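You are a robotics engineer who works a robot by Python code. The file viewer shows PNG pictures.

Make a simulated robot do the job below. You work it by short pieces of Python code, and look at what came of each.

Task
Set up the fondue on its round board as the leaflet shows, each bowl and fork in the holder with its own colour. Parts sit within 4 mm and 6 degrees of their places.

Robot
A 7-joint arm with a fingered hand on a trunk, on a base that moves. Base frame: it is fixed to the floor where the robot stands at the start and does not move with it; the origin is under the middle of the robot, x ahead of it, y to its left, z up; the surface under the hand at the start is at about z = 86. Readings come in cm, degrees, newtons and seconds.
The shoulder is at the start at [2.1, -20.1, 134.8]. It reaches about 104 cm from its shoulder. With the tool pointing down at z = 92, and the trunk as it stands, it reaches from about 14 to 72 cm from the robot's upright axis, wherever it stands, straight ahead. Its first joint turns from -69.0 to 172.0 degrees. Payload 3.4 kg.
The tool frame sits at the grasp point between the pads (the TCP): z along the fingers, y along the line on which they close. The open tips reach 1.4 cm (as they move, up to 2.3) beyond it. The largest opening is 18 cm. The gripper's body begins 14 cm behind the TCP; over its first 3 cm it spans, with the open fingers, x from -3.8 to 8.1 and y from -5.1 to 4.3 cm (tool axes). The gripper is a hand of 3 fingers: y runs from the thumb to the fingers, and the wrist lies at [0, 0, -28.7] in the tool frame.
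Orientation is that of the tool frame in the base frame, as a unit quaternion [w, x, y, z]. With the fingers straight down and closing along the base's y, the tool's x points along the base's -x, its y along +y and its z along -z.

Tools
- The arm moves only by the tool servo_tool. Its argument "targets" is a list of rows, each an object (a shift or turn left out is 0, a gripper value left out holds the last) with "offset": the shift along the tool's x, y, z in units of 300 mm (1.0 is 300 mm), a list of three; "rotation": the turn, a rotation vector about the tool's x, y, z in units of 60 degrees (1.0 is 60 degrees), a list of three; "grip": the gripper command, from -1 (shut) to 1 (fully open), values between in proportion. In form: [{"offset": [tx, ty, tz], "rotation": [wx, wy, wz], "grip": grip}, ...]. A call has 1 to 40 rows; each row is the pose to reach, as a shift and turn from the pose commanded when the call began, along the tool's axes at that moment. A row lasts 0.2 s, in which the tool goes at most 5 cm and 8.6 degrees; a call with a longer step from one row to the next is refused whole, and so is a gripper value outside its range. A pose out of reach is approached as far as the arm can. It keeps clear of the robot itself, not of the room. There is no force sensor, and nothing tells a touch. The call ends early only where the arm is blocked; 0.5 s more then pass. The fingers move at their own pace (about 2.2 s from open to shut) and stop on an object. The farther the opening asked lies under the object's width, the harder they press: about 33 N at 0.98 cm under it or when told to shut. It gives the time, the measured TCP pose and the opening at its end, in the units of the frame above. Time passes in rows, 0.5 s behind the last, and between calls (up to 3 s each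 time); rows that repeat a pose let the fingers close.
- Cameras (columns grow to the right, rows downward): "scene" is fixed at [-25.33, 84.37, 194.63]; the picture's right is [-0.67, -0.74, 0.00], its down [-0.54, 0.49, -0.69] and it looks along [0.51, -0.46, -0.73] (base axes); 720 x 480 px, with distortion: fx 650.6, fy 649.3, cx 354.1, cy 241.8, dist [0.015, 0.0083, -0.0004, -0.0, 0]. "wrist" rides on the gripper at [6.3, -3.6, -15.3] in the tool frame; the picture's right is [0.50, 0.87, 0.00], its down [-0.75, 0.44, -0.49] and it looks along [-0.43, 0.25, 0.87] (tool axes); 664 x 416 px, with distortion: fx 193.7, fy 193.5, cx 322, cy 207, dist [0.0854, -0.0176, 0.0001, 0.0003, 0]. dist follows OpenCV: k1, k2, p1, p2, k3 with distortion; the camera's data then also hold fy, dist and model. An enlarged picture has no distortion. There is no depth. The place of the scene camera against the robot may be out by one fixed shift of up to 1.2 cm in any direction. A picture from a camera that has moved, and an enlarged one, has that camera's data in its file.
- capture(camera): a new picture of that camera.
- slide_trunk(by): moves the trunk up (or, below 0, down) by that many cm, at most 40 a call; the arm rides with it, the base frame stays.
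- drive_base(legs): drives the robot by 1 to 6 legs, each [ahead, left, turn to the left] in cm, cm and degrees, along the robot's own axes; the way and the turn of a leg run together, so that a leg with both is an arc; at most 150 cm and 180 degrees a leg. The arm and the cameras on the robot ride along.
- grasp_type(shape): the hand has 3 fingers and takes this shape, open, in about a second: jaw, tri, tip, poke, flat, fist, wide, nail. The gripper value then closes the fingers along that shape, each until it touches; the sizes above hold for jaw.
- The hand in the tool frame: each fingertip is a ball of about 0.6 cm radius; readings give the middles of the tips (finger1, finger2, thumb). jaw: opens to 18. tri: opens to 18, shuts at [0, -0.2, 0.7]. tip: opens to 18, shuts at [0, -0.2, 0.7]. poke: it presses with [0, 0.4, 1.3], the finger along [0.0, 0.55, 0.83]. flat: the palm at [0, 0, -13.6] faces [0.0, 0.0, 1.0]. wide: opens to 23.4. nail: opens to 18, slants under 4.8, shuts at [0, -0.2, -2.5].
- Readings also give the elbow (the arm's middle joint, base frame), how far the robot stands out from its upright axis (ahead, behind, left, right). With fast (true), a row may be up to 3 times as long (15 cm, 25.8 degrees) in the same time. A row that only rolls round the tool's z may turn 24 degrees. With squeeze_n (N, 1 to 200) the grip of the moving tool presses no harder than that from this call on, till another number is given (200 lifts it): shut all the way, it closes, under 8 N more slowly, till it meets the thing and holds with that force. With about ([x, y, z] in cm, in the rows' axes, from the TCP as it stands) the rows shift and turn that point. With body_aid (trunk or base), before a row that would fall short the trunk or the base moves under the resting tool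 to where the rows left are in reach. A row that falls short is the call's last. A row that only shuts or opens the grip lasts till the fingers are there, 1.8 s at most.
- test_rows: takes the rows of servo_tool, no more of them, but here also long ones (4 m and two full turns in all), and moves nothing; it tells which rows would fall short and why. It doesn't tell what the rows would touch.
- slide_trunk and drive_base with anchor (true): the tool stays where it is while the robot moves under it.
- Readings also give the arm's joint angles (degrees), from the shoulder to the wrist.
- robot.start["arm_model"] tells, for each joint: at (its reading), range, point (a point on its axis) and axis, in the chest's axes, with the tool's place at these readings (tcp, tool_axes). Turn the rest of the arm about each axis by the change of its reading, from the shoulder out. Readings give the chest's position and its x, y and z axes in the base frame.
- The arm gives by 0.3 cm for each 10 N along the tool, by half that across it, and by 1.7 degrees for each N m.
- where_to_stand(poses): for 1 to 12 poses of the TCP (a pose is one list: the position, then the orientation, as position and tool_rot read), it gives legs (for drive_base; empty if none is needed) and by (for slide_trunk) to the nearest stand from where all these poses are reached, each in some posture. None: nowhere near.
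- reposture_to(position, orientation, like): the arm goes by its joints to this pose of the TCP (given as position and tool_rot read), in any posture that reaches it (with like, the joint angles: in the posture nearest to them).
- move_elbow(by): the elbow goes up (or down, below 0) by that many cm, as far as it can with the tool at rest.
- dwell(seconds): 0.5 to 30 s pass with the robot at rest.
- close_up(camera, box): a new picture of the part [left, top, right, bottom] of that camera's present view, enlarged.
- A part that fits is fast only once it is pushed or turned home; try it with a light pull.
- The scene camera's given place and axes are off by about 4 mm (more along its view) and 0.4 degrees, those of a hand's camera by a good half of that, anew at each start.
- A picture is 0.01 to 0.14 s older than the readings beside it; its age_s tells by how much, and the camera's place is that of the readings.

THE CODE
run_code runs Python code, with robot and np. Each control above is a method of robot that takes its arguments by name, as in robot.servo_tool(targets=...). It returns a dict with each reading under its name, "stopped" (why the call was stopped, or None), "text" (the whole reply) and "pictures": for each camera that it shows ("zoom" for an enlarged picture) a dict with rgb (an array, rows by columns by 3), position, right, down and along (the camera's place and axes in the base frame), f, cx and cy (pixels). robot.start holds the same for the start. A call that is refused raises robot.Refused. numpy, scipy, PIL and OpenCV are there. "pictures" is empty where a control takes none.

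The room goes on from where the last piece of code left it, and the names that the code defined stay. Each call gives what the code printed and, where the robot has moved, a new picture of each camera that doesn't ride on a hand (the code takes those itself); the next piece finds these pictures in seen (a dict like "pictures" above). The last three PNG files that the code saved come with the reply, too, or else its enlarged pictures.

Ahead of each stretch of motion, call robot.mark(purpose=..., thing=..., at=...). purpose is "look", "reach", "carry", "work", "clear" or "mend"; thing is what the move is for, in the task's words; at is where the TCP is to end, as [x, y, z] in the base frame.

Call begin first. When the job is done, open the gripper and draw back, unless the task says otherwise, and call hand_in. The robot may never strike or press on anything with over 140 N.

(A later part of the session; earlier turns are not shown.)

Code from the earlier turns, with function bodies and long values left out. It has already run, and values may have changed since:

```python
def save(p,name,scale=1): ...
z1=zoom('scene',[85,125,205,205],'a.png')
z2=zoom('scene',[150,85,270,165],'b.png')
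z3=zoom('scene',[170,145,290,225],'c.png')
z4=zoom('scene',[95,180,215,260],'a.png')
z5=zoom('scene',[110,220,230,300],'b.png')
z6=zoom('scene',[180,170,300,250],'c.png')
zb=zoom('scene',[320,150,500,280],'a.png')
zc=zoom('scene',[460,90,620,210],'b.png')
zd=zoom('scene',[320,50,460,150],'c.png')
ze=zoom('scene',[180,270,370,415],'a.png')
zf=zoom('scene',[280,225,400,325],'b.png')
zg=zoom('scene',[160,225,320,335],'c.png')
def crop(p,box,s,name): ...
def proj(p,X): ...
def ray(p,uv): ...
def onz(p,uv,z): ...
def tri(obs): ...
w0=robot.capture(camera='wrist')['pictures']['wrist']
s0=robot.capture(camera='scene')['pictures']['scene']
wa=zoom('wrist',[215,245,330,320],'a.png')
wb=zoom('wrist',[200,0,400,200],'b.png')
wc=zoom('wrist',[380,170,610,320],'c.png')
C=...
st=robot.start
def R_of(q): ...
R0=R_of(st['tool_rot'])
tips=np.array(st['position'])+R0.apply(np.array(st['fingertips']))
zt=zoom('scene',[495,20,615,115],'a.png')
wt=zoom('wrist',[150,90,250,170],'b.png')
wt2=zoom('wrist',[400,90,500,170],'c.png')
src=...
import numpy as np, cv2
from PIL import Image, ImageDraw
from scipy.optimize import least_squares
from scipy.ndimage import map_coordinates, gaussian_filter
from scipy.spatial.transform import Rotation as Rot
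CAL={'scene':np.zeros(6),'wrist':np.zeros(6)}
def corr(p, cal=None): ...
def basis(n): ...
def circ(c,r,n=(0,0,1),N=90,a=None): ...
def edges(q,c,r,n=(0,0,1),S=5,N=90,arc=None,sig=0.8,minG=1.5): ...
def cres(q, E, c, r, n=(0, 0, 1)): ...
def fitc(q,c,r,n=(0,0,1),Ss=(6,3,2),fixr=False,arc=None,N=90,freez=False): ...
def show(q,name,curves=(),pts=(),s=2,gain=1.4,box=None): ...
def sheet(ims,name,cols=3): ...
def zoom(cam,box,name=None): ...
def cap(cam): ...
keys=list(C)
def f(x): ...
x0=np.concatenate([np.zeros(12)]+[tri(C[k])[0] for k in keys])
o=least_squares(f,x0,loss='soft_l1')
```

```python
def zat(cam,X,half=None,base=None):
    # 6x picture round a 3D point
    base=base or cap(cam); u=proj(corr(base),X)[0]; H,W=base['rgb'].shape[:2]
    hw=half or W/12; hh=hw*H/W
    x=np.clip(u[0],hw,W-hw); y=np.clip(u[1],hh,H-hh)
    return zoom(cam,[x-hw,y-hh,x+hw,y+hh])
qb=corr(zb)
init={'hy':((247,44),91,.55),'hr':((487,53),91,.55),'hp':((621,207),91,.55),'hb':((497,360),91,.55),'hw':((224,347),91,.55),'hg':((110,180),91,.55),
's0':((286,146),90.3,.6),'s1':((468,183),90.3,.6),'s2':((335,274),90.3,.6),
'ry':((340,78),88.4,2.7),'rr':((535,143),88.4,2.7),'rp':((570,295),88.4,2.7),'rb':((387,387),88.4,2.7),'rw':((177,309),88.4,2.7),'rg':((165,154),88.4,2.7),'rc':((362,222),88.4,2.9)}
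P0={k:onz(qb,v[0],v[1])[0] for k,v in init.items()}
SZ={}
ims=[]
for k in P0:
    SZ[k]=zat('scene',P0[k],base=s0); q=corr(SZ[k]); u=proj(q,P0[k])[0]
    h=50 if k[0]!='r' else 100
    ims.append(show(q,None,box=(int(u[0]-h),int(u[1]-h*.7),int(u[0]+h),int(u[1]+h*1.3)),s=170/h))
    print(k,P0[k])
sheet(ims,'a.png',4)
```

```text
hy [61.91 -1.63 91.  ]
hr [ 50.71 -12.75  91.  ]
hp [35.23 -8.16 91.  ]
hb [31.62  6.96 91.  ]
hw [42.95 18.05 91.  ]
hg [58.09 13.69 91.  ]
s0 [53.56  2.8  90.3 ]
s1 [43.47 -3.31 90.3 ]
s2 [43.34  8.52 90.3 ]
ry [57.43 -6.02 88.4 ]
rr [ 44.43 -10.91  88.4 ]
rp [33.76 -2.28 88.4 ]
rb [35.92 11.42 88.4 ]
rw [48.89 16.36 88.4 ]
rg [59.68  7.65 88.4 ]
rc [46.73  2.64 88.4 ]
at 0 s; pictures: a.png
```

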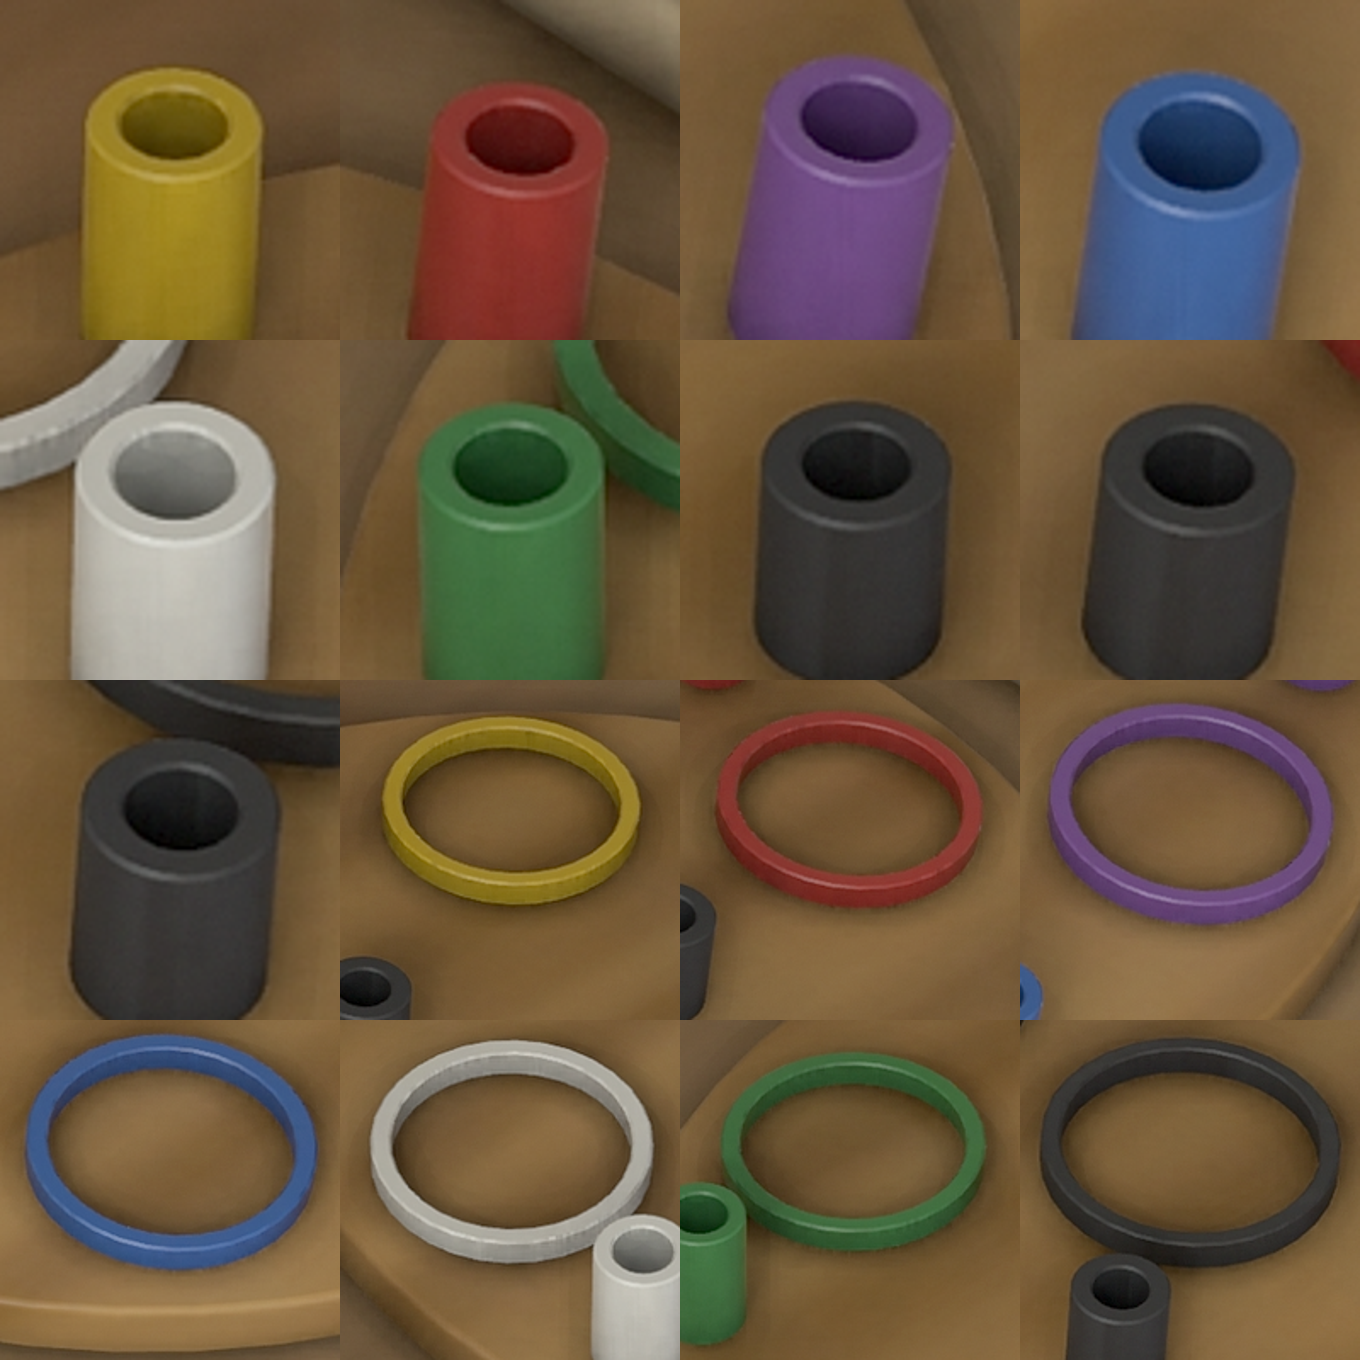

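```python
OBS=[]  # (feature, picture, edge points)
FE={}   # feature -> [x,y,z,r]
def crop_at(q,X,h,curves=(),pts=(),size=340):
    u=proj(q,X)[0]
    return show(q,None,curves,pts,box=(int(u[0]-h),int(u[1]-h),int(u[0]+h),int(u[1]+h)),s=size/2/h)
ims=[]
for k in P0:
    q=corr(SZ[k])
    if k[0]!='r':
        c,r,E,e=fitc(q,P0[k]+[0,0,0],0.6,Ss=(5,3,2),N=60)
        c2,r2,E2,e2=fitc(q,c,1.0,Ss=(3,2),N=60)
        h=45
    else:
        r0=2.5 if k!='rc' else 2.65
        c,r,E,e=fitc(q,P0[k],r0,Ss=(4,3,2))
        c2,r2,E2,e2=fitc(q,c,r+0.4,Ss=(3,2)); h=100
    print(k,c,round(r,3),e,c2,round(r2,3),e2)
    FE[k]=np.r_[c,r]; OBS.append((k,SZ[k],E))
    ims.append(crop_at(q,c,h,[circ(c,r),circ(c2,r2)]))
sheet(ims,'a.png',4)
```

```text
hy [61.87 -1.6  91.  ] 0.642 (0.18, np.float64(1.0)) [61.87 -1.6  91.  ] 1.054 (0.21, np.float64(0.97))
hr [ 50.43 -12.58  91.  ] 0.64 (0.15, np.float64(1.0)) [ 50.42 -12.58  91.  ] 1.057 (0.19, np.float64(0.95))
hp [35.18 -8.2  91.  ] 0.644 (0.13, np.float64(1.0)) [35.23 -8.27 91.  ] 0.999 (0.22, np.float64(0.8))
hb [31.68  7.05 91.  ] 0.737 (0.41, np.float64(0.4)) [31.66  7.1  91.  ] 0.929 (0.47, np.float64(0.3))
hw [42.81 18.15 91.  ] 0.648 (0.17, np.float64(1.0)) [42.8  18.15 91.  ] 1.052 (0.29, np.float64(0.8))
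hg [58.06 13.76 91.  ] 0.645 (0.17, np.float64(1.0)) [58.05 13.76 91.  ] 1.053 (0.17, np.float64(0.97))
s0 [53.52  2.81 90.3 ] 0.622 (0.15, np.float64(1.0)) [53.57  2.76 90.3 ] 1.042 (0.32, np.float64(0.73))
s1 [43.36 -3.26 90.3 ] 0.624 (0.13, np.float64(1.0)) [43.4  -3.32 90.3 ] 1.041 (0.32, np.float64(0.77))
s2 [43.18  8.56 90.3 ] 0.624 (0.12, np.float64(1.0)) [43.23  8.5  90.3 ] 1.047 (0.31, np.float64(0.8))
ry [57.44 -6.   88.4 ] 2.647 (0.19, np.float64(1.0)) [57.44 -6.   88.4 ] 3.102 (0.19, np.float64(1.0))
rr [ 44.48 -10.94  88.4 ] 2.644 (0.25, np.float64(1.0)) [ 44.48 -10.94  88.4 ] 3.101 (0.25, np.float64(1.0))
rp [33.71 -2.22 88.4 ] 2.647 (0.27, np.float64(1.0)) [33.7  -2.22 88.4 ] 3.106 (0.23, np.float64(0.99))
rb [35.92 11.44 88.4 ] 2.646 (0.22, np.float64(1.0)) [35.92 11.44 88.4 ] 3.107 (0.24, np.float64(1.0))
rw [48.88 16.38 88.4 ] 2.652 (0.17, np.float64(1.0)) [48.88 16.39 88.4 ] 3.107 (0.21, np.float64(1.0))
rg [59.64  7.66 88.4 ] 2.65 (0.23, np.float64(1.0)) [59.64  7.66 88.4 ] 3.105 (0.18, np.float64(0.99))
rc [46.72  2.72 88.4 ] 2.656 (0.53, np.float64(0.34)) [46.75  2.64 88.4 ] 2.958 (0.19, np.float64(0.97))
at 0 s; pictures: a.png
```

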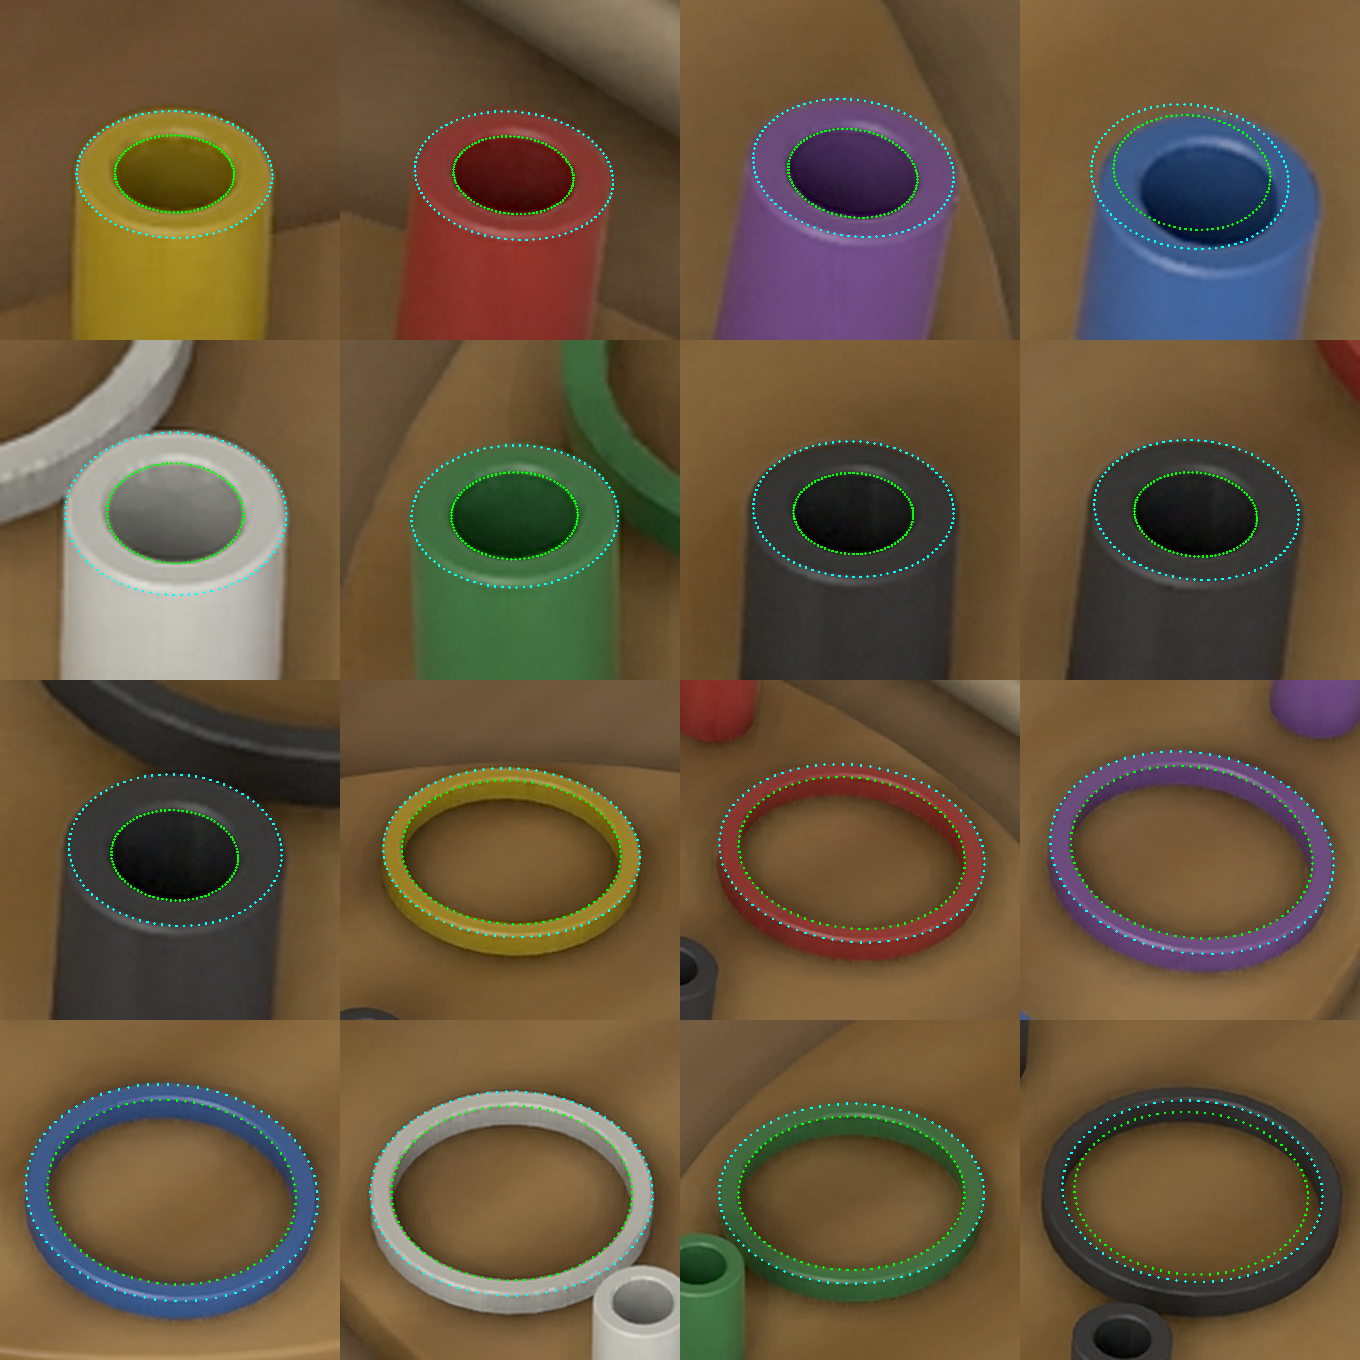

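```python
def coarse(q,c,r,n=(0,0,1),span=0.5,rs=None,N=48,step=None):
    im=gaussian_filter(np.sqrt(q['rgb'].astype(float))*16,(1,1,0))
    gy,gx=np.gradient(im,axis=(0,1)); u,v,n=basis(n); best=(-1,)
    dep=(np.array(c)-q['position'])@q['along']; step=step or max(1.2*dep/q['f'],span/14)
    a=np.linspace(0,2*np.pi,N,endpoint=False); g=np.arange(-span,span+1e-6,step)
    D=(g[:,None,None]*u+g[None,:,None]*v).reshape(-1,3)
    for rr in (rs if rs is not None else [r]):
        B=circ(c,rr,n,a=a); T=proj(q,circ(c,rr,n,a=a+1e-3))-proj(q,B); T/=np.linalg.norm(T,axis=1,keepdims=True)
        P=proj(q,(B[None]+D[:,None]).reshape(-1,3))
        X=np.stack([map_coordinates(gx[...,k],[P[:,1],P[:,0]],order=1) for k in range(3)],1).reshape(len(D),N,3)
        Y=np.stack([map_coordinates(gy[...,k],[P[:,1],P[:,0]],order=1) for k in range(3)],1).reshape(len(D),N,3)
        sc=np.sqrt(np.linalg.norm(X*T[None,:,1:2]-Y*T[None,:,0:1],axis=2)).mean(1)
        i=np.argmax(sc)
        if sc[i]>best[0]: best=(sc[i],np.array(c)+D[i],rr)
    return best[1],best[2]
def meas(k,p,c=None,r=None,span=0.5,rs=None,add=True,fixr=False,n=(0,0,1),N=72,Ss=(3,2)):
    q=corr(p); c=FE[k][:3] if c is None else np.array(c,float); r=FE[k][3] if r is None else r
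    if span: c,r=coarse(q,c,r,n,span,rs)
    c,r,E,e=fitc(q,c,r,n,Ss=Ss,fixr=fixr,N=N)
    print(k,p['cam'],c,round(r,3),e if e==9 else (e[0],float(e[1])))
    if k not in FE: FE[k]=np.r_[c,r]
    if add: OBS.append((k,p,E))
    P=proj(q,circ(c,r,n)); h=max(30,0.65*np.ptp(P,axis=0).max())
    return crop_at(q,c,h,pts=[E])
OBS=[o for o in OBS if o[0] not in('hb','rc')]; del FE['hb'],FE['rc']
ims=[meas('hb',SZ['hb'],P0['hb'],0.645),meas('rc',SZ['rc'],[46.75,2.64,88.4],2.958,span=0.1)]
for k in ['hr','hy','hb','hw','s2','ry','rb','rr','rp','rw']:
    ims.append(meas(k,zat('wrist',FE[k][:3],base=w0),span=0.4))
sheet(ims,'a.png',4)
```

```text
hb scene [31.36  7.15 91.  ] 0.645 (0.13, 1.0)
rc scene [46.75  2.64 88.4 ] 2.958 (0.2, 0.99)
hr wrist [ 50.61 -12.74  91.  ] 0.622 (0.15, 1.0)
hy wrist [62.01 -1.76 91.  ] 0.617 (0.33, 0.96)
hb wrist [31.53  7.29 91.  ] 0.682 (0.22, 1.0)
hw wrist [42.97 18.28 91.  ] 0.667 (0.32, 0.76)
s2 wrist [43.31  8.85 90.3 ] 0.645 (0.31, 0.86)
ry wrist [57.57 -5.99 88.4 ] 2.641 (0.24, 1.0)
rb wrist [36.02 11.73 88.4 ] 2.711 (0.31, 0.89)
rr wrist [ 44.62 -10.93  88.4 ] 2.65 (0.22, 0.68)
rp wrist [33.82 -2.04 88.4 ] 2.71 (0.29, 0.81)
rw wrist [48.99 16.69 88.4 ] 2.659 (0.46, 0.56)
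at 0 s; pictures: a.png
```

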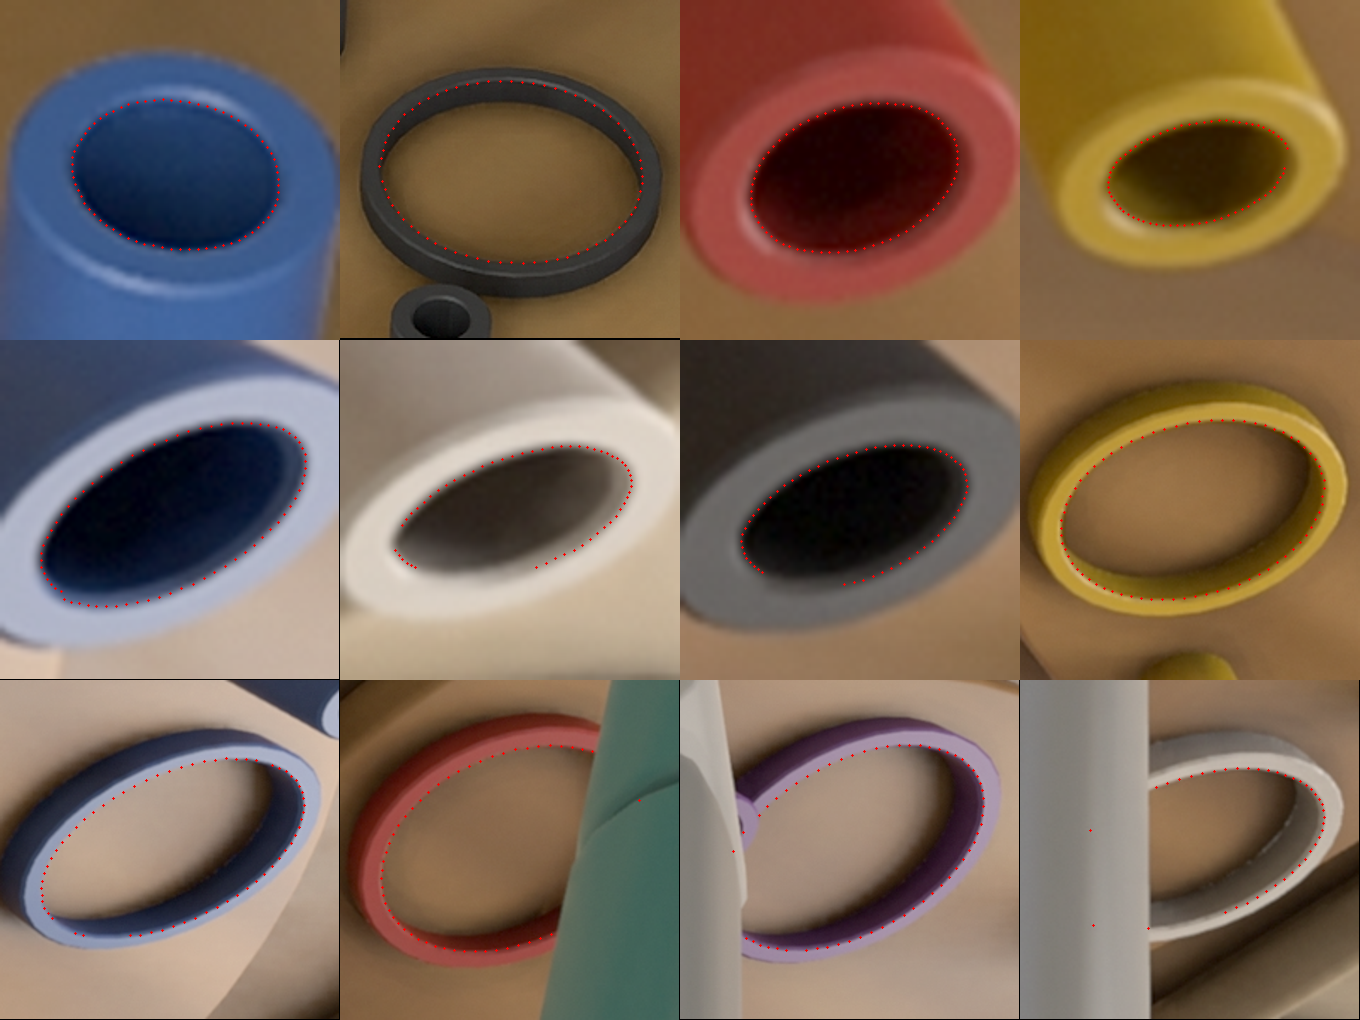

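```python
print(tri([(corr(zd),(253,280)),(corr(w0),(360,331))]))
I={'can':([86.4,-41.24,89.24],np.arange(1.9,2.5,.05)),'cup':([77.48,-34.48,88.19],np.arange(2.6,3,.05)),
'h1':([46.26,-50.47,88.6],[.45,.5,.55]),'h2':([37.91,-58.92,88.27],[.45,.5,.55]),'h3':([34.81,-47.42,88.76],[.45,.5,.55]),
'lid':([51.21,-45.05,87.9],np.arange(.9,1.3,.05)),'guard':([38.18,-28.96,89.12],np.arange(3.9,4.6,.05))}
ims=[]
for k,(c,rs) in I.items():
    ims.append(meas(k,zat('scene',c,base=s0),c,rs[0],rs=rs,span=0.3))
    ims.append(meas(k,zat('wrist',c,base=w0),c,rs[0],rs=rs,span=0.3))
sheet(ims,'a.png',4)
zoom('wrist',[310,270,420,360],'b.png')
zoom('wrist',[500,270,664,380],'c.png')
```

```text
(array([ 76.55, -11.19,  94.37]), [np.float64(0.10871423265082192), np.float64(0.10871423265082818)])
can scene [ 86.4  -41.29  89.24] 2.215 (0.15, 0.83)
can wrist [ 86.44 -41.21  89.24] 2.213 (0.09, 1.0)
cup scene [ 77.46 -34.5   88.19] 2.911 (0.17, 1.0)
cup wrist [ 77.54 -34.47  88.19] 2.916 (0.32, 0.99)
h1 scene [ 46.22 -50.5   88.6 ] 0.545 (0.18, 1.0)
h1 wrist [ 46.33 -50.47  88.6 ] 0.561 (0.2, 0.99)
h2 scene [ 37.85 -58.85  88.27] 0.541 (0.16, 1.0)
h2 wrist [ 37.92 -58.91  88.27] 0.558 (0.17, 1.0)
h3 scene [ 34.76 -47.38  88.76] 0.542 (0.19, 1.0)
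h3 wrist [ 34.84 -47.35  88.76] 0.533 (0.43, 0.93)
lid scene [ 51.11 -44.89  87.9 ] 1.186 (0.25, 0.93)
lid wrist [ 51.21 -44.96  87.9 ] 1.181 (0.49, 1.0)
guard scene [ 38.27 -29.03  89.12] 4.51 (0.18, 1.0)
guard wrist [ 38.3  -28.75  89.12] 4.546 (0.23, 0.93)
at 0 s; pictures: a.png, b.png, c.png
```

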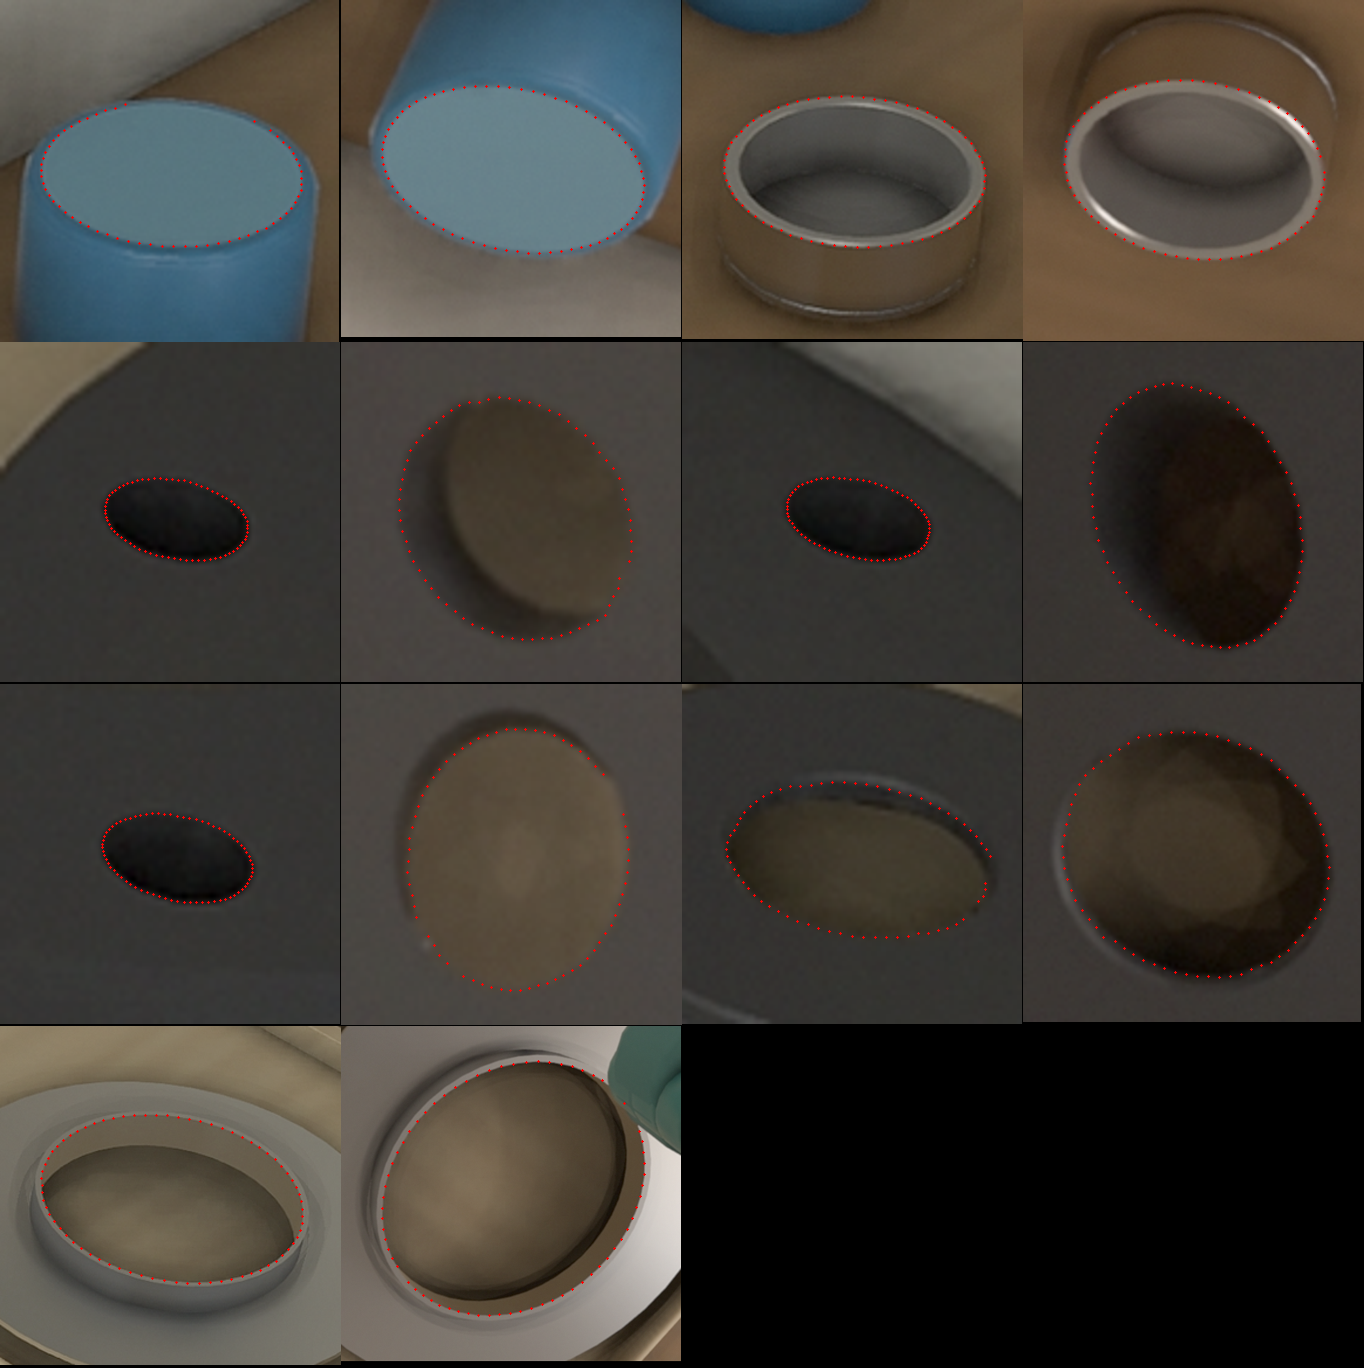

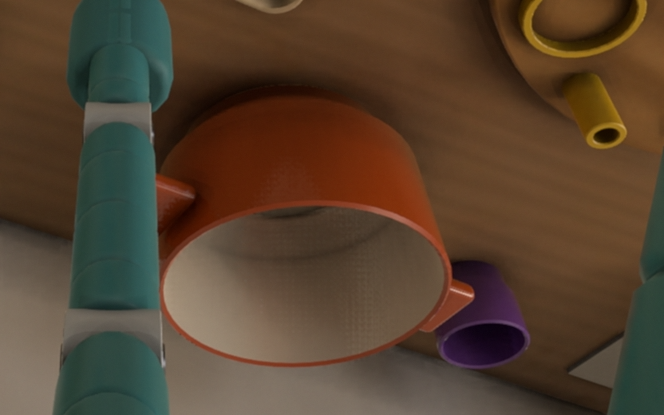

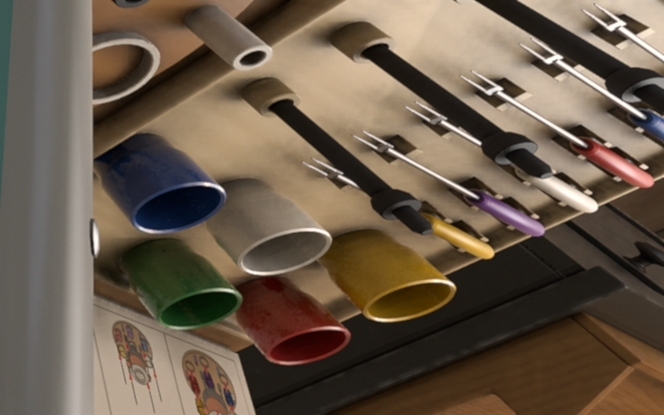

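```python
ims=[]
c=[76.55,-11.19,94.37]
ims.append(meas('pot',zat('scene',c,base=s0),c,7.3,rs=np.arange(7,7.9,.05),span=0.5))
ims.append(meas('pot',zat('wrist',c,base=w0),c,FE['pot'][3],span=0.5))
wz=zoom('wrist',[500,270,664,380])
B={'Bb':((635,65),(178,207)),'Bw':((457,188),(284,252)),'Bg':((329,119),(202,308)),'Br':((115,262),(311,345)),'By':((207,362),(410,300))}
for k,(a,b) in B.items():
    X,e=tri([(corr(zg),a),(corr(wz),b)]); print(k,X,e)
    ims.append(meas(k,zat('scene',X,base=s0),X,3.0,rs=np.arange(2.8,3.05,.05),span=0.4))
    ims.append(meas(k,zat('wrist',X,base=w0),X,FE[k][3],span=0.6))
X,e=tri([(corr(s0),(299.5,142)),(corr(w0),(398,343))]);print(X,e)
k='Bp';ims.append(meas(k,zat('scene',X,base=s0),X,3.0,rs=np.arange(2.8,3.05,.05),span=0.6))
ims.append(meas(k,zat('wrist',X,base=w0),X,FE[k][3],span=0.6))
sheet(ims,'a.png',4)
```

```text
pot scene [ 76.7  -11.26  94.37] 7.442 (0.34, 0.88)
pot wrist [ 76.8  -11.31  94.37] 7.427 (0.37, 0.82)
Bb [54.18 28.54 90.81] [np.float64(0.06023275612135432), np.float64(0.06023275612135564)]
Bb scene [54.32 28.47 90.81] 2.759 (0.34, 0.75)
Bb wrist [54.42 28.95 90.81] 2.755 (0.28, 0.97)
Bw [53.61 39.93 90.86] [np.float64(0.12839625815422567), np.float64(0.12839625815422145)]
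Bw scene [53.59 40.   90.86] 2.899 (0.41, 0.9)
Bw wrist [53.77 40.12 90.86] 2.965 (0.45, 0.88)
Bg [61.17 42.   90.92] [np.float64(0.0015948723868151288), np.float64(0.0015948723868260898)]
Bg scene [61.4  42.   90.92] 2.767 (0.51, 0.6)
Bg wrist [61.5  42.2  90.92] 2.737 (0.31, 0.79)
Br [60.22 54.62 91.01] [np.float64(0.06509656277869683), np.float64(0.06509656277869542)]
Br scene [60.36 54.7  91.01] 2.77 (0.48, 0.6)
Br wrist [60.43 54.68 91.01] 2.758 (0.31, 0.83)
By [52.65 54.57 90.88] [np.float64(0.05301346401377452), np.float64(0.05301346401374869)]
By scene [52.65 54.55 90.88] 2.906 (0.42, 0.92)
By wrist [52.8  54.67 90.88] 2.955 (0.33, 0.74)
[82.    7.35 89.86] [np.float64(0.1673416071281162), np.float64(0.16734160712813217)]
Bp scene [82.56  7.15 89.86] 2.782 (0.37, 0.65)
Bp wrist [82.62  7.78 89.86] 2.789 (0.42, 0.65)
at 0 s; pictures: a.png
```

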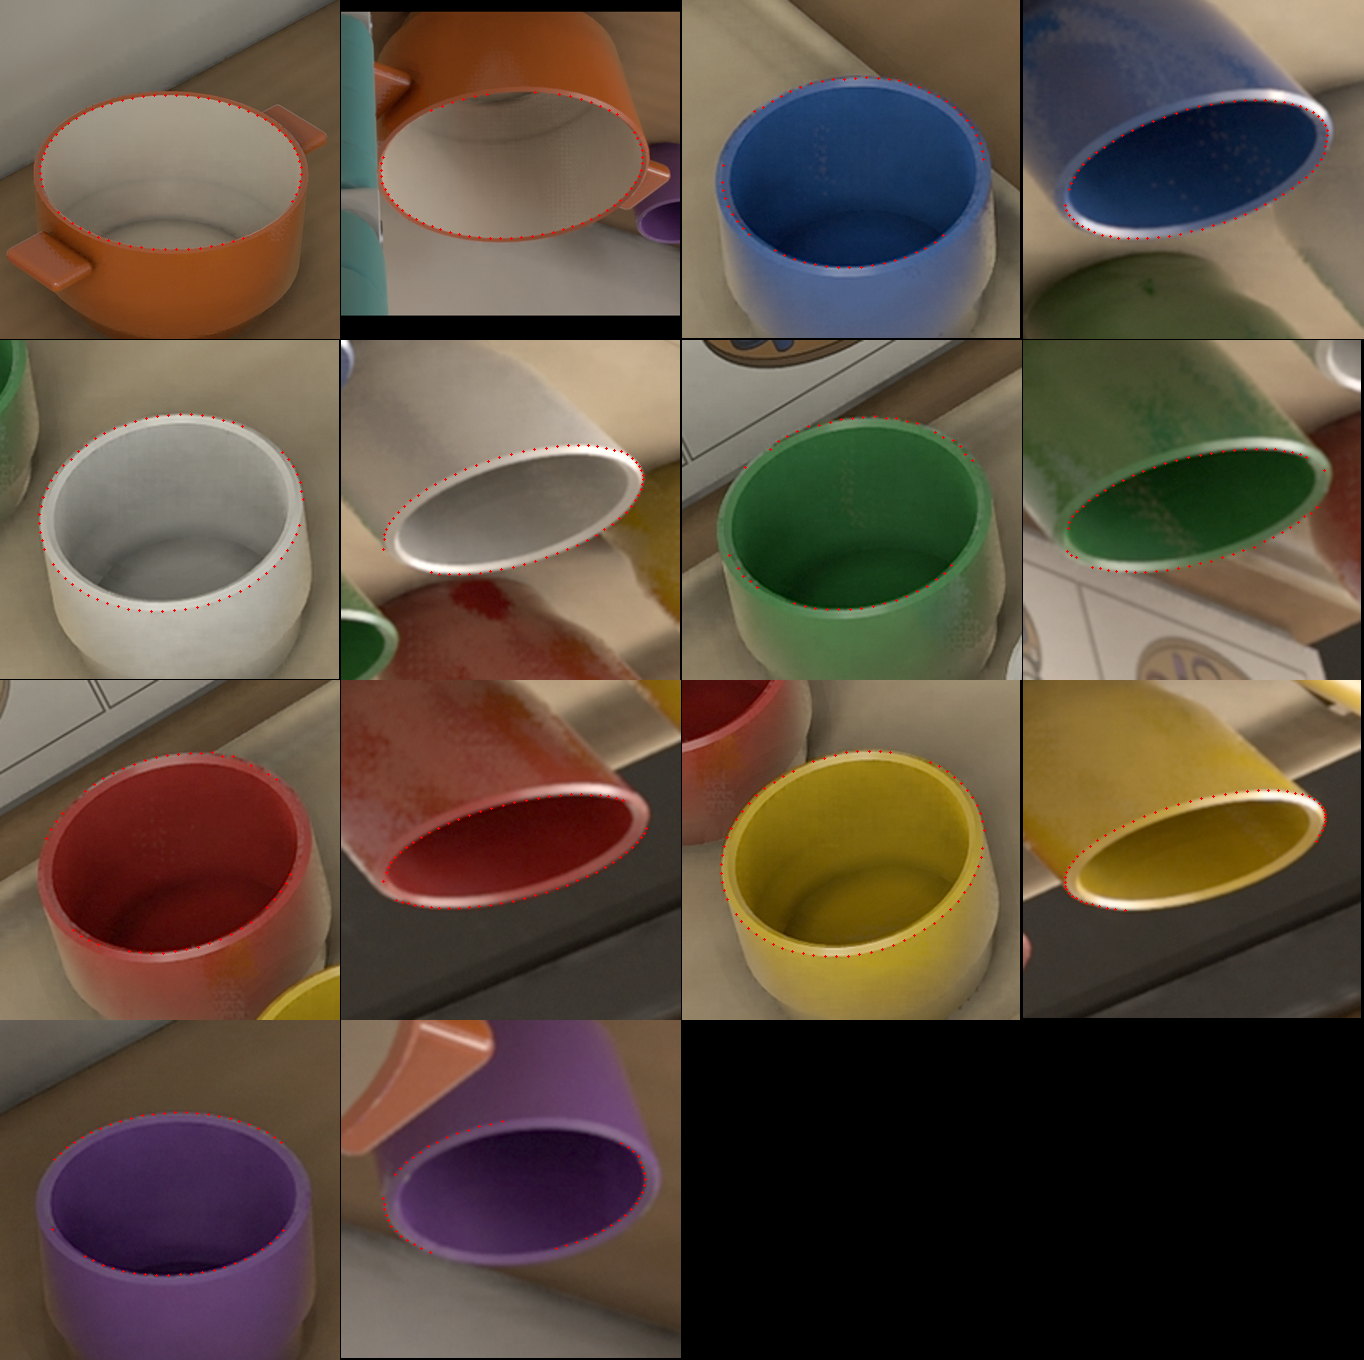

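```python
OB2=[o for o in OBS if o[0][0]=='B']; OBS=[o for o in OBS if o[0][0]!='B']; ims=[]
for k,p,E in OB2:
    ims.append(meas(k,p,FE[k][:3],2.62,rs=[2.56,2.6,2.64],span=0.6,Ss=(2,1.5)))
sheet(ims,'a.png',4)
def centre_obs(k,p,E):
    q=corr(p); c=FE[k][:3]
    o=least_squares(lambda x:cres(q,E,np.array([x[0],x[1],c[2]]),x[2]),[c[0],c[1],FE[k][3]],loss='cauchy',f_scale=0.5)
    return proj(q,[o.x[0],o.x[1],c[2]])[0],o.x[2]
GROUP={k:k[0] for k in P0}; GROUP.update({k:'B' for k in B}); GROUP['rc']='rc'
def pose_id(p): return tuple(np.r_[p['position'],p['along'],p['right']].round(4)) if p['cam']=='wrist' else None
def BA(verbose=True,extra=None):
    ob=[(k,p)+centre_obs(k,p,E) for k,p,E in OBS if len(E)>15]
    ks=sorted({o[0] for o in ob}); ids=sorted({pose_id(o[1]) for o in ob}-{None}); nk=len(ks)
    def f(x):
        res=[]; X=x[12:12+3*nk].reshape(-1,3); D=x[12+3*nk:].reshape(-1,6)
        for k,p,uv,_ in ob:
            cal=x[:6] if p['cam']=='scene' else x[6:12]+D[ids.index(pose_id(p))]
            q=corr(p,cal); Y=X[ks.index(k)]; dep=(Y-q['position'])@q['along']
            res+=list((proj(q,Y)[0]-uv)/np.hypot(0.5,0.015*q['f']/dep))
        res+=list(x[:3]/np.radians(0.35))+list(x[3:6]/0.8)+list(x[6:9]/np.radians(0.2))+list(x[9:12]/0.2)
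        for d in D: res+=list(d[:3]/np.radians(0.05))+list(d[3:]/0.03)
        for g in set(GROUP.values()):
            z=np.array([X[i,2] for i,k in enumerate(ks) if GROUP.get(k)==g])
            if len(z)>1: res+=list((z-z.mean())/0.015)
        for i,k in enumerate(ks): res.append((X[i,2]-FE[k][2])/3)
        if extra: res+=list(extra({k:X[i] for i,k in enumerate(ks)},x))
        return np.array(res)
    x0=np.concatenate([CAL['scene'],CAL['wrist']]+[FE[k][:3] for k in ks]+[np.zeros(6*len(ids))])
    o=least_squares(f,x0,loss='soft_l1',x_scale='jac',max_nfev=30); x=o.x
    cov=np.linalg.pinv(o.jac.T@o.jac); sd=np.sqrt(np.diag(cov))
    CAL['scene']=x[:6].copy(); CAL['wrist']=x[6:12].copy()
    print('scene',np.degrees(x[:3]),x[3:6],'wrist',np.degrees(x[6:9]),x[9:12],'sd',np.degrees(sd[6:9]),sd[9:12],'cost',round(o.cost,1),len(ob))
    for i,k in enumerate(ks):
        FE[k][:3]=x[12+3*i:15+3*i]; FE[k][3]=np.median([o_[3] for o_ in ob if o_[0]==k])
        if verbose: print(k,FE[k],'sd',sd[12+3*i:15+3*i],'res',[round(float(np.linalg.norm(o.fun[2*j:2*j+2])),1) for j,o_ in enumerate(ob) if o_[0]==k])
    return o
import time; t=time.time(); o=BA(); print(time.time()-t)
```

```text
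Bb scene [54.2  28.55 90.81] 2.611 (0.27, 1.0)
Bb wrist [54.33 28.7  90.81] 2.578 (0.43, 0.85)
Bw scene [53.6  39.99 90.86] 2.609 (0.33, 1.0)
Bw wrist [53.74 40.09 90.86] 2.584 (0.34, 0.82)
Bg scene [61.25 42.05 90.92] 2.61 (0.28, 1.0)
Bg wrist [61.39 41.92 90.92] 2.565 (0.43, 0.79)
Br scene [60.19 54.71 91.01] 2.609 (0.35, 0.99)
Br wrist [60.31 54.32 91.01] 2.546 (0.41, 0.71)
By scene [52.66 54.55 90.88] 2.606 (0.28, 0.9)
By wrist [52.78 54.69 90.88] 2.562 (0.43, 0.72)
Bp scene [82.4   7.25 89.86] 2.613 (0.17, 1.0)
Bp wrist [82.72  7.73 89.86] 2.685 (0.5, 0.44)
scene [-0.25 -0.13 -0.17] [-0.3   1.    0.37] wrist [-0.05 -0.25 -0.05] [-0.02  0.01 -0.04] sd [0.08 0.11 0.16] [0.2  0.19 0.19] cost 7.5 54
Bb [54.34 28.51 90.72  2.6 ] sd [0.32 0.44 0.27] res [0.3, 0.2]
Bg [61.45 41.97 90.71  2.59] sd [0.36 0.52 0.27] res [0.1, 0.1]
Bp [82.39  7.29 90.07  2.65] sd [0.37 0.37 0.28] res [2.3, 2.3]
Br [60.42 54.6  90.71  2.58] sd [0.39 0.58 0.27] res [0.3, 0.6]
Bw [53.75 39.94 90.71  2.6 ] sd [0.34 0.5  0.27] res [0.2, 0.2]
By [52.78 54.49 90.71  2.59] sd [0.38 0.58 0.27] res [0.5, 0.7]
can [ 86.45 -41.29  89.47   2.21] sd [0.37 0.26 0.27] res [0.6, 0.5]
cup [ 77.58 -34.56  88.35   2.91] sd [0.32 0.25 0.28] res [0.2, 0.2]
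guard [ 38.36 -28.97  89.33   4.53] sd [0.21 0.21 0.28] res [0.2, 0.1]
h1 [ 46.37 -50.56  88.8    0.55] sd [0.22 0.22 0.28] res [0.4, 0.3]
h2 [ 38.01 -58.97  88.46   0.55] sd [0.21 0.24 0.29] res [0.2, 0.1]
h3 [ 34.93 -47.46  88.91   0.54] sd [0.21 0.21 0.28] res [0.3, 0.2]
hb [31.57  7.09 90.91  0.66] sd [0.26 0.34 0.27] res [0.2, 0.3]
hg [58.25 13.68 90.9   0.64] sd [0.3  0.38 0.27] res [0.0]
hp [35.41 -8.33 90.9   0.64] sd [0.23 0.28 0.27] res [0.0]
hr [ 50.69 -12.76  90.9    0.63] sd [0.24 0.26 0.27] res [0.1, 0.1]
hw [43.   18.1  90.9   0.66] sd [0.28 0.39 0.27] res [0.3, 0.3]
hy [62.12 -1.74 90.9   0.63] sd [0.28 0.31 0.27] res [0.1, 0.1]
lid [ 51.3  -45.07  87.99   1.18] sd [0.23 0.21 0.28] res [0.7, 0.5]
pot [ 76.88 -11.34  94.4    7.43] sd [0.33 0.3  0.26] res [0.1, 0.1]
rb [36.07 11.42 88.38  2.68] sd [0.26 0.36 0.28] res [0.1, 0.1]
rc [46.91  2.6  88.4   2.96] sd [2.08 2.39 3.  ] res [0.0]
rg [59.79  7.6  88.38  2.65] sd [0.29 0.35 0.28] res [0.0]
rp [33.88 -2.27 88.38  2.68] sd [0.24 0.3  0.28] res [0.1, 0.0]
rr [ 44.68 -11.05  88.38   2.65] sd [0.23 0.26 0.28] res [0.3, 0.3]
rw [49.01 16.37 88.39  2.67] sd [0.28 0.38 0.28] res [0.3, 0.7]
ry [57.63 -6.1  88.38  2.64] sd [0.27 0.29 0.28] res [0.1, 0.1]
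s0 [53.66  2.78 90.31  0.62] sd [0.27 0.33 0.27] res [0.0]
s1 [43.52 -3.3  90.31  0.62] sd [0.24 0.3  0.27] res [0.0]
s2 [43.33  8.55 90.31  0.64] sd [0.26 0.34 0.27] res [0.4, 0.4]
15.637288331985474
at 0 s; pictures: a.png
```

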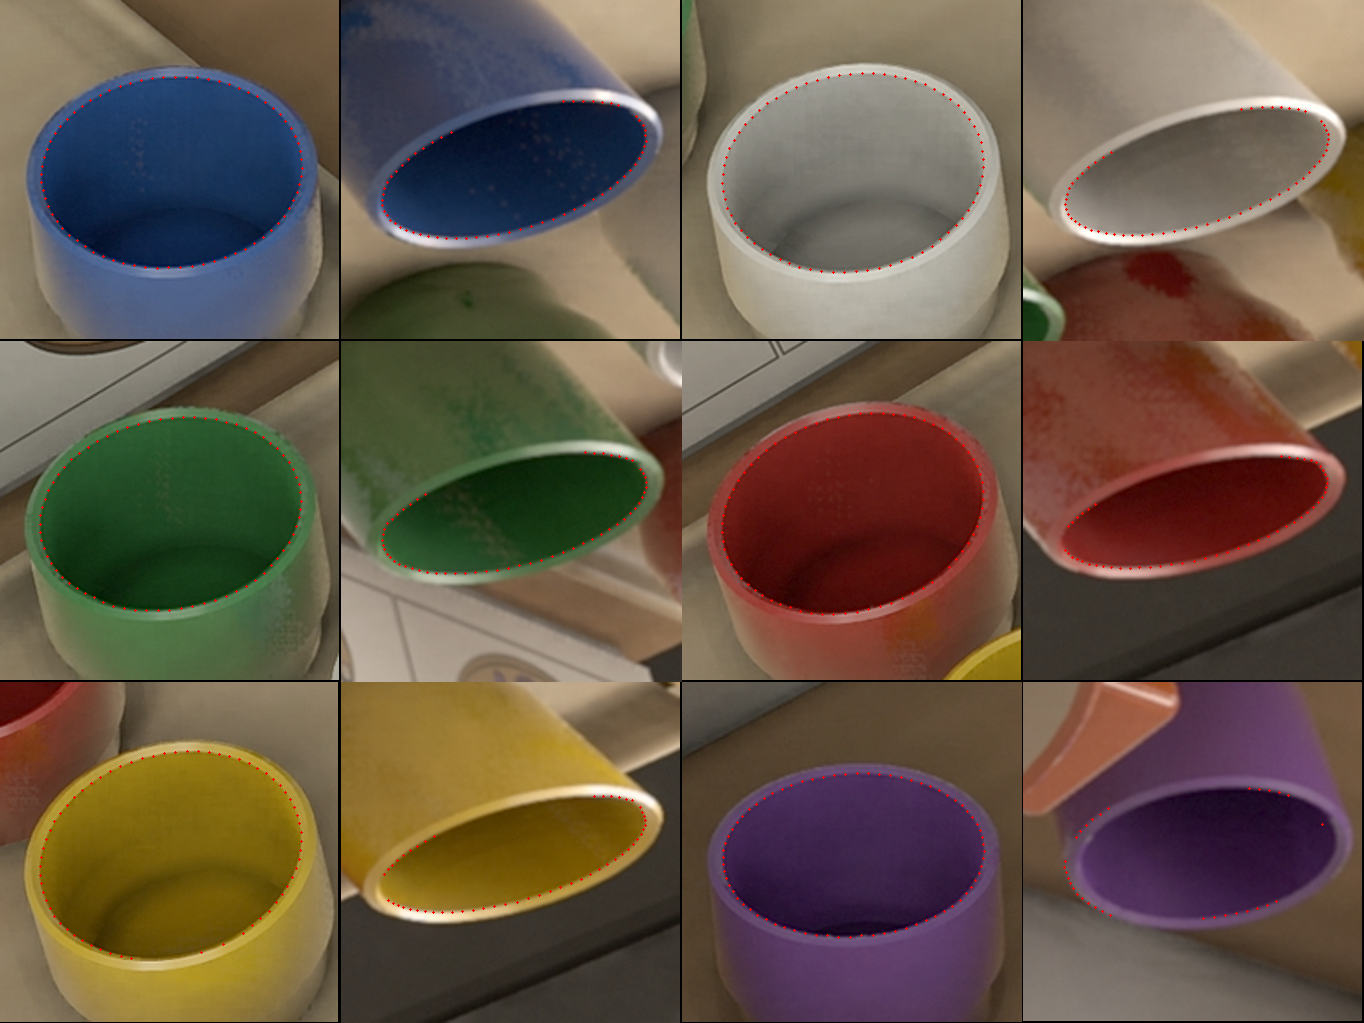

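```python
OBS=[o for o in OBS if not(o[0]=='Bp' and o[1]['cam']=='wrist')]; GROUP['rc']='r'
def ortho(p,z,xr,yr,s,name=None,grid=10):
    q=corr(p); xs=np.arange(xr[1],xr[0],-1/s); ys=np.arange(yr[1],yr[0],-1/s)
    X,Y=np.meshgrid(xs,ys,indexing='ij'); W=np.stack([X.ravel(),Y.ravel(),np.full(X.size,z)],1); U=proj(q,W).astype(np.float32)
    U[(W-q['position'])@q['along']<0.25*np.linalg.norm(W-q['position'],axis=1)]=-10
    a=cv2.remap(q['rgb'],U[:,0].reshape(X.shape),U[:,1].reshape(X.shape),cv2.INTER_CUBIC)
    im=Image.fromarray(np.clip(255*(a/255.)**(1/1.4),0,255).astype(np.uint8)); D=ImageDraw.Draw(im,'RGBA')
    if grid:
        for x in np.arange(np.ceil(xr[0]/grid)*grid,xr[1],grid): D.line([0,(xr[1]-x)*s,im.width,(xr[1]-x)*s],fill=(0,255,255,70)); D.text((2,(xr[1]-x)*s),f'{x:g}',fill='white')
        for y in np.arange(np.ceil(yr[0]/grid)*grid,yr[1],grid): D.line([(yr[1]-y)*s,0,(yr[1]-y)*s,im.height],fill=(0,255,255,70)); D.text(((yr[1]-y)*s,2),f'{y:g}',fill='white')
    if name: im.save(name)
    return im
ortho(s0,86,(10,105),(-80,85),8,'a.png'); ortho(w0,86,(10,105),(-80,85),8,'b.png')
zoom('scene',[380,280,680,480],'c.png')
def Q(R): q=R.as_quat(); return [float(q[3]),float(q[0]),float(q[1]),float(q[2])]
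def down(yaw): return Rot.from_euler('z',yaw,degrees=True)*Rot.from_quat([0,1,0,0])
for nm,X in [('cup',[77.6,-34.6,88]),('can',[86.4,-41.3,89.5]),('pot',[76.9,-11.3,92]),('Bp',[82.4,7.3,89]),('Br',[60.4,54.6,90]),('ctr',[47,2.6,90])]:
    print(nm,robot.where_to_stand(poses=[X+Q(down(0))])['text'])
```

```text
cup legs: [[0.0, -15.0, 0.0], [0.0, 0.0, 15.0]]
by: -40.0
can legs: [[0.0, -15.0, 0.0], [0.0, 0.0, 15.0]]
by: -40.0
pot legs: [[0.0, 0.0, 15.0]]
by: -40.0
Bp legs: [[0.0, 0.0, 90.0]]
by: -10.0
Br legs: [[0.0, 45.0, 0.0]]
by: -30.0
ctr legs: []
by: 0.0
at 0 s; pictures: scene, a.png, b.png, c.png
```

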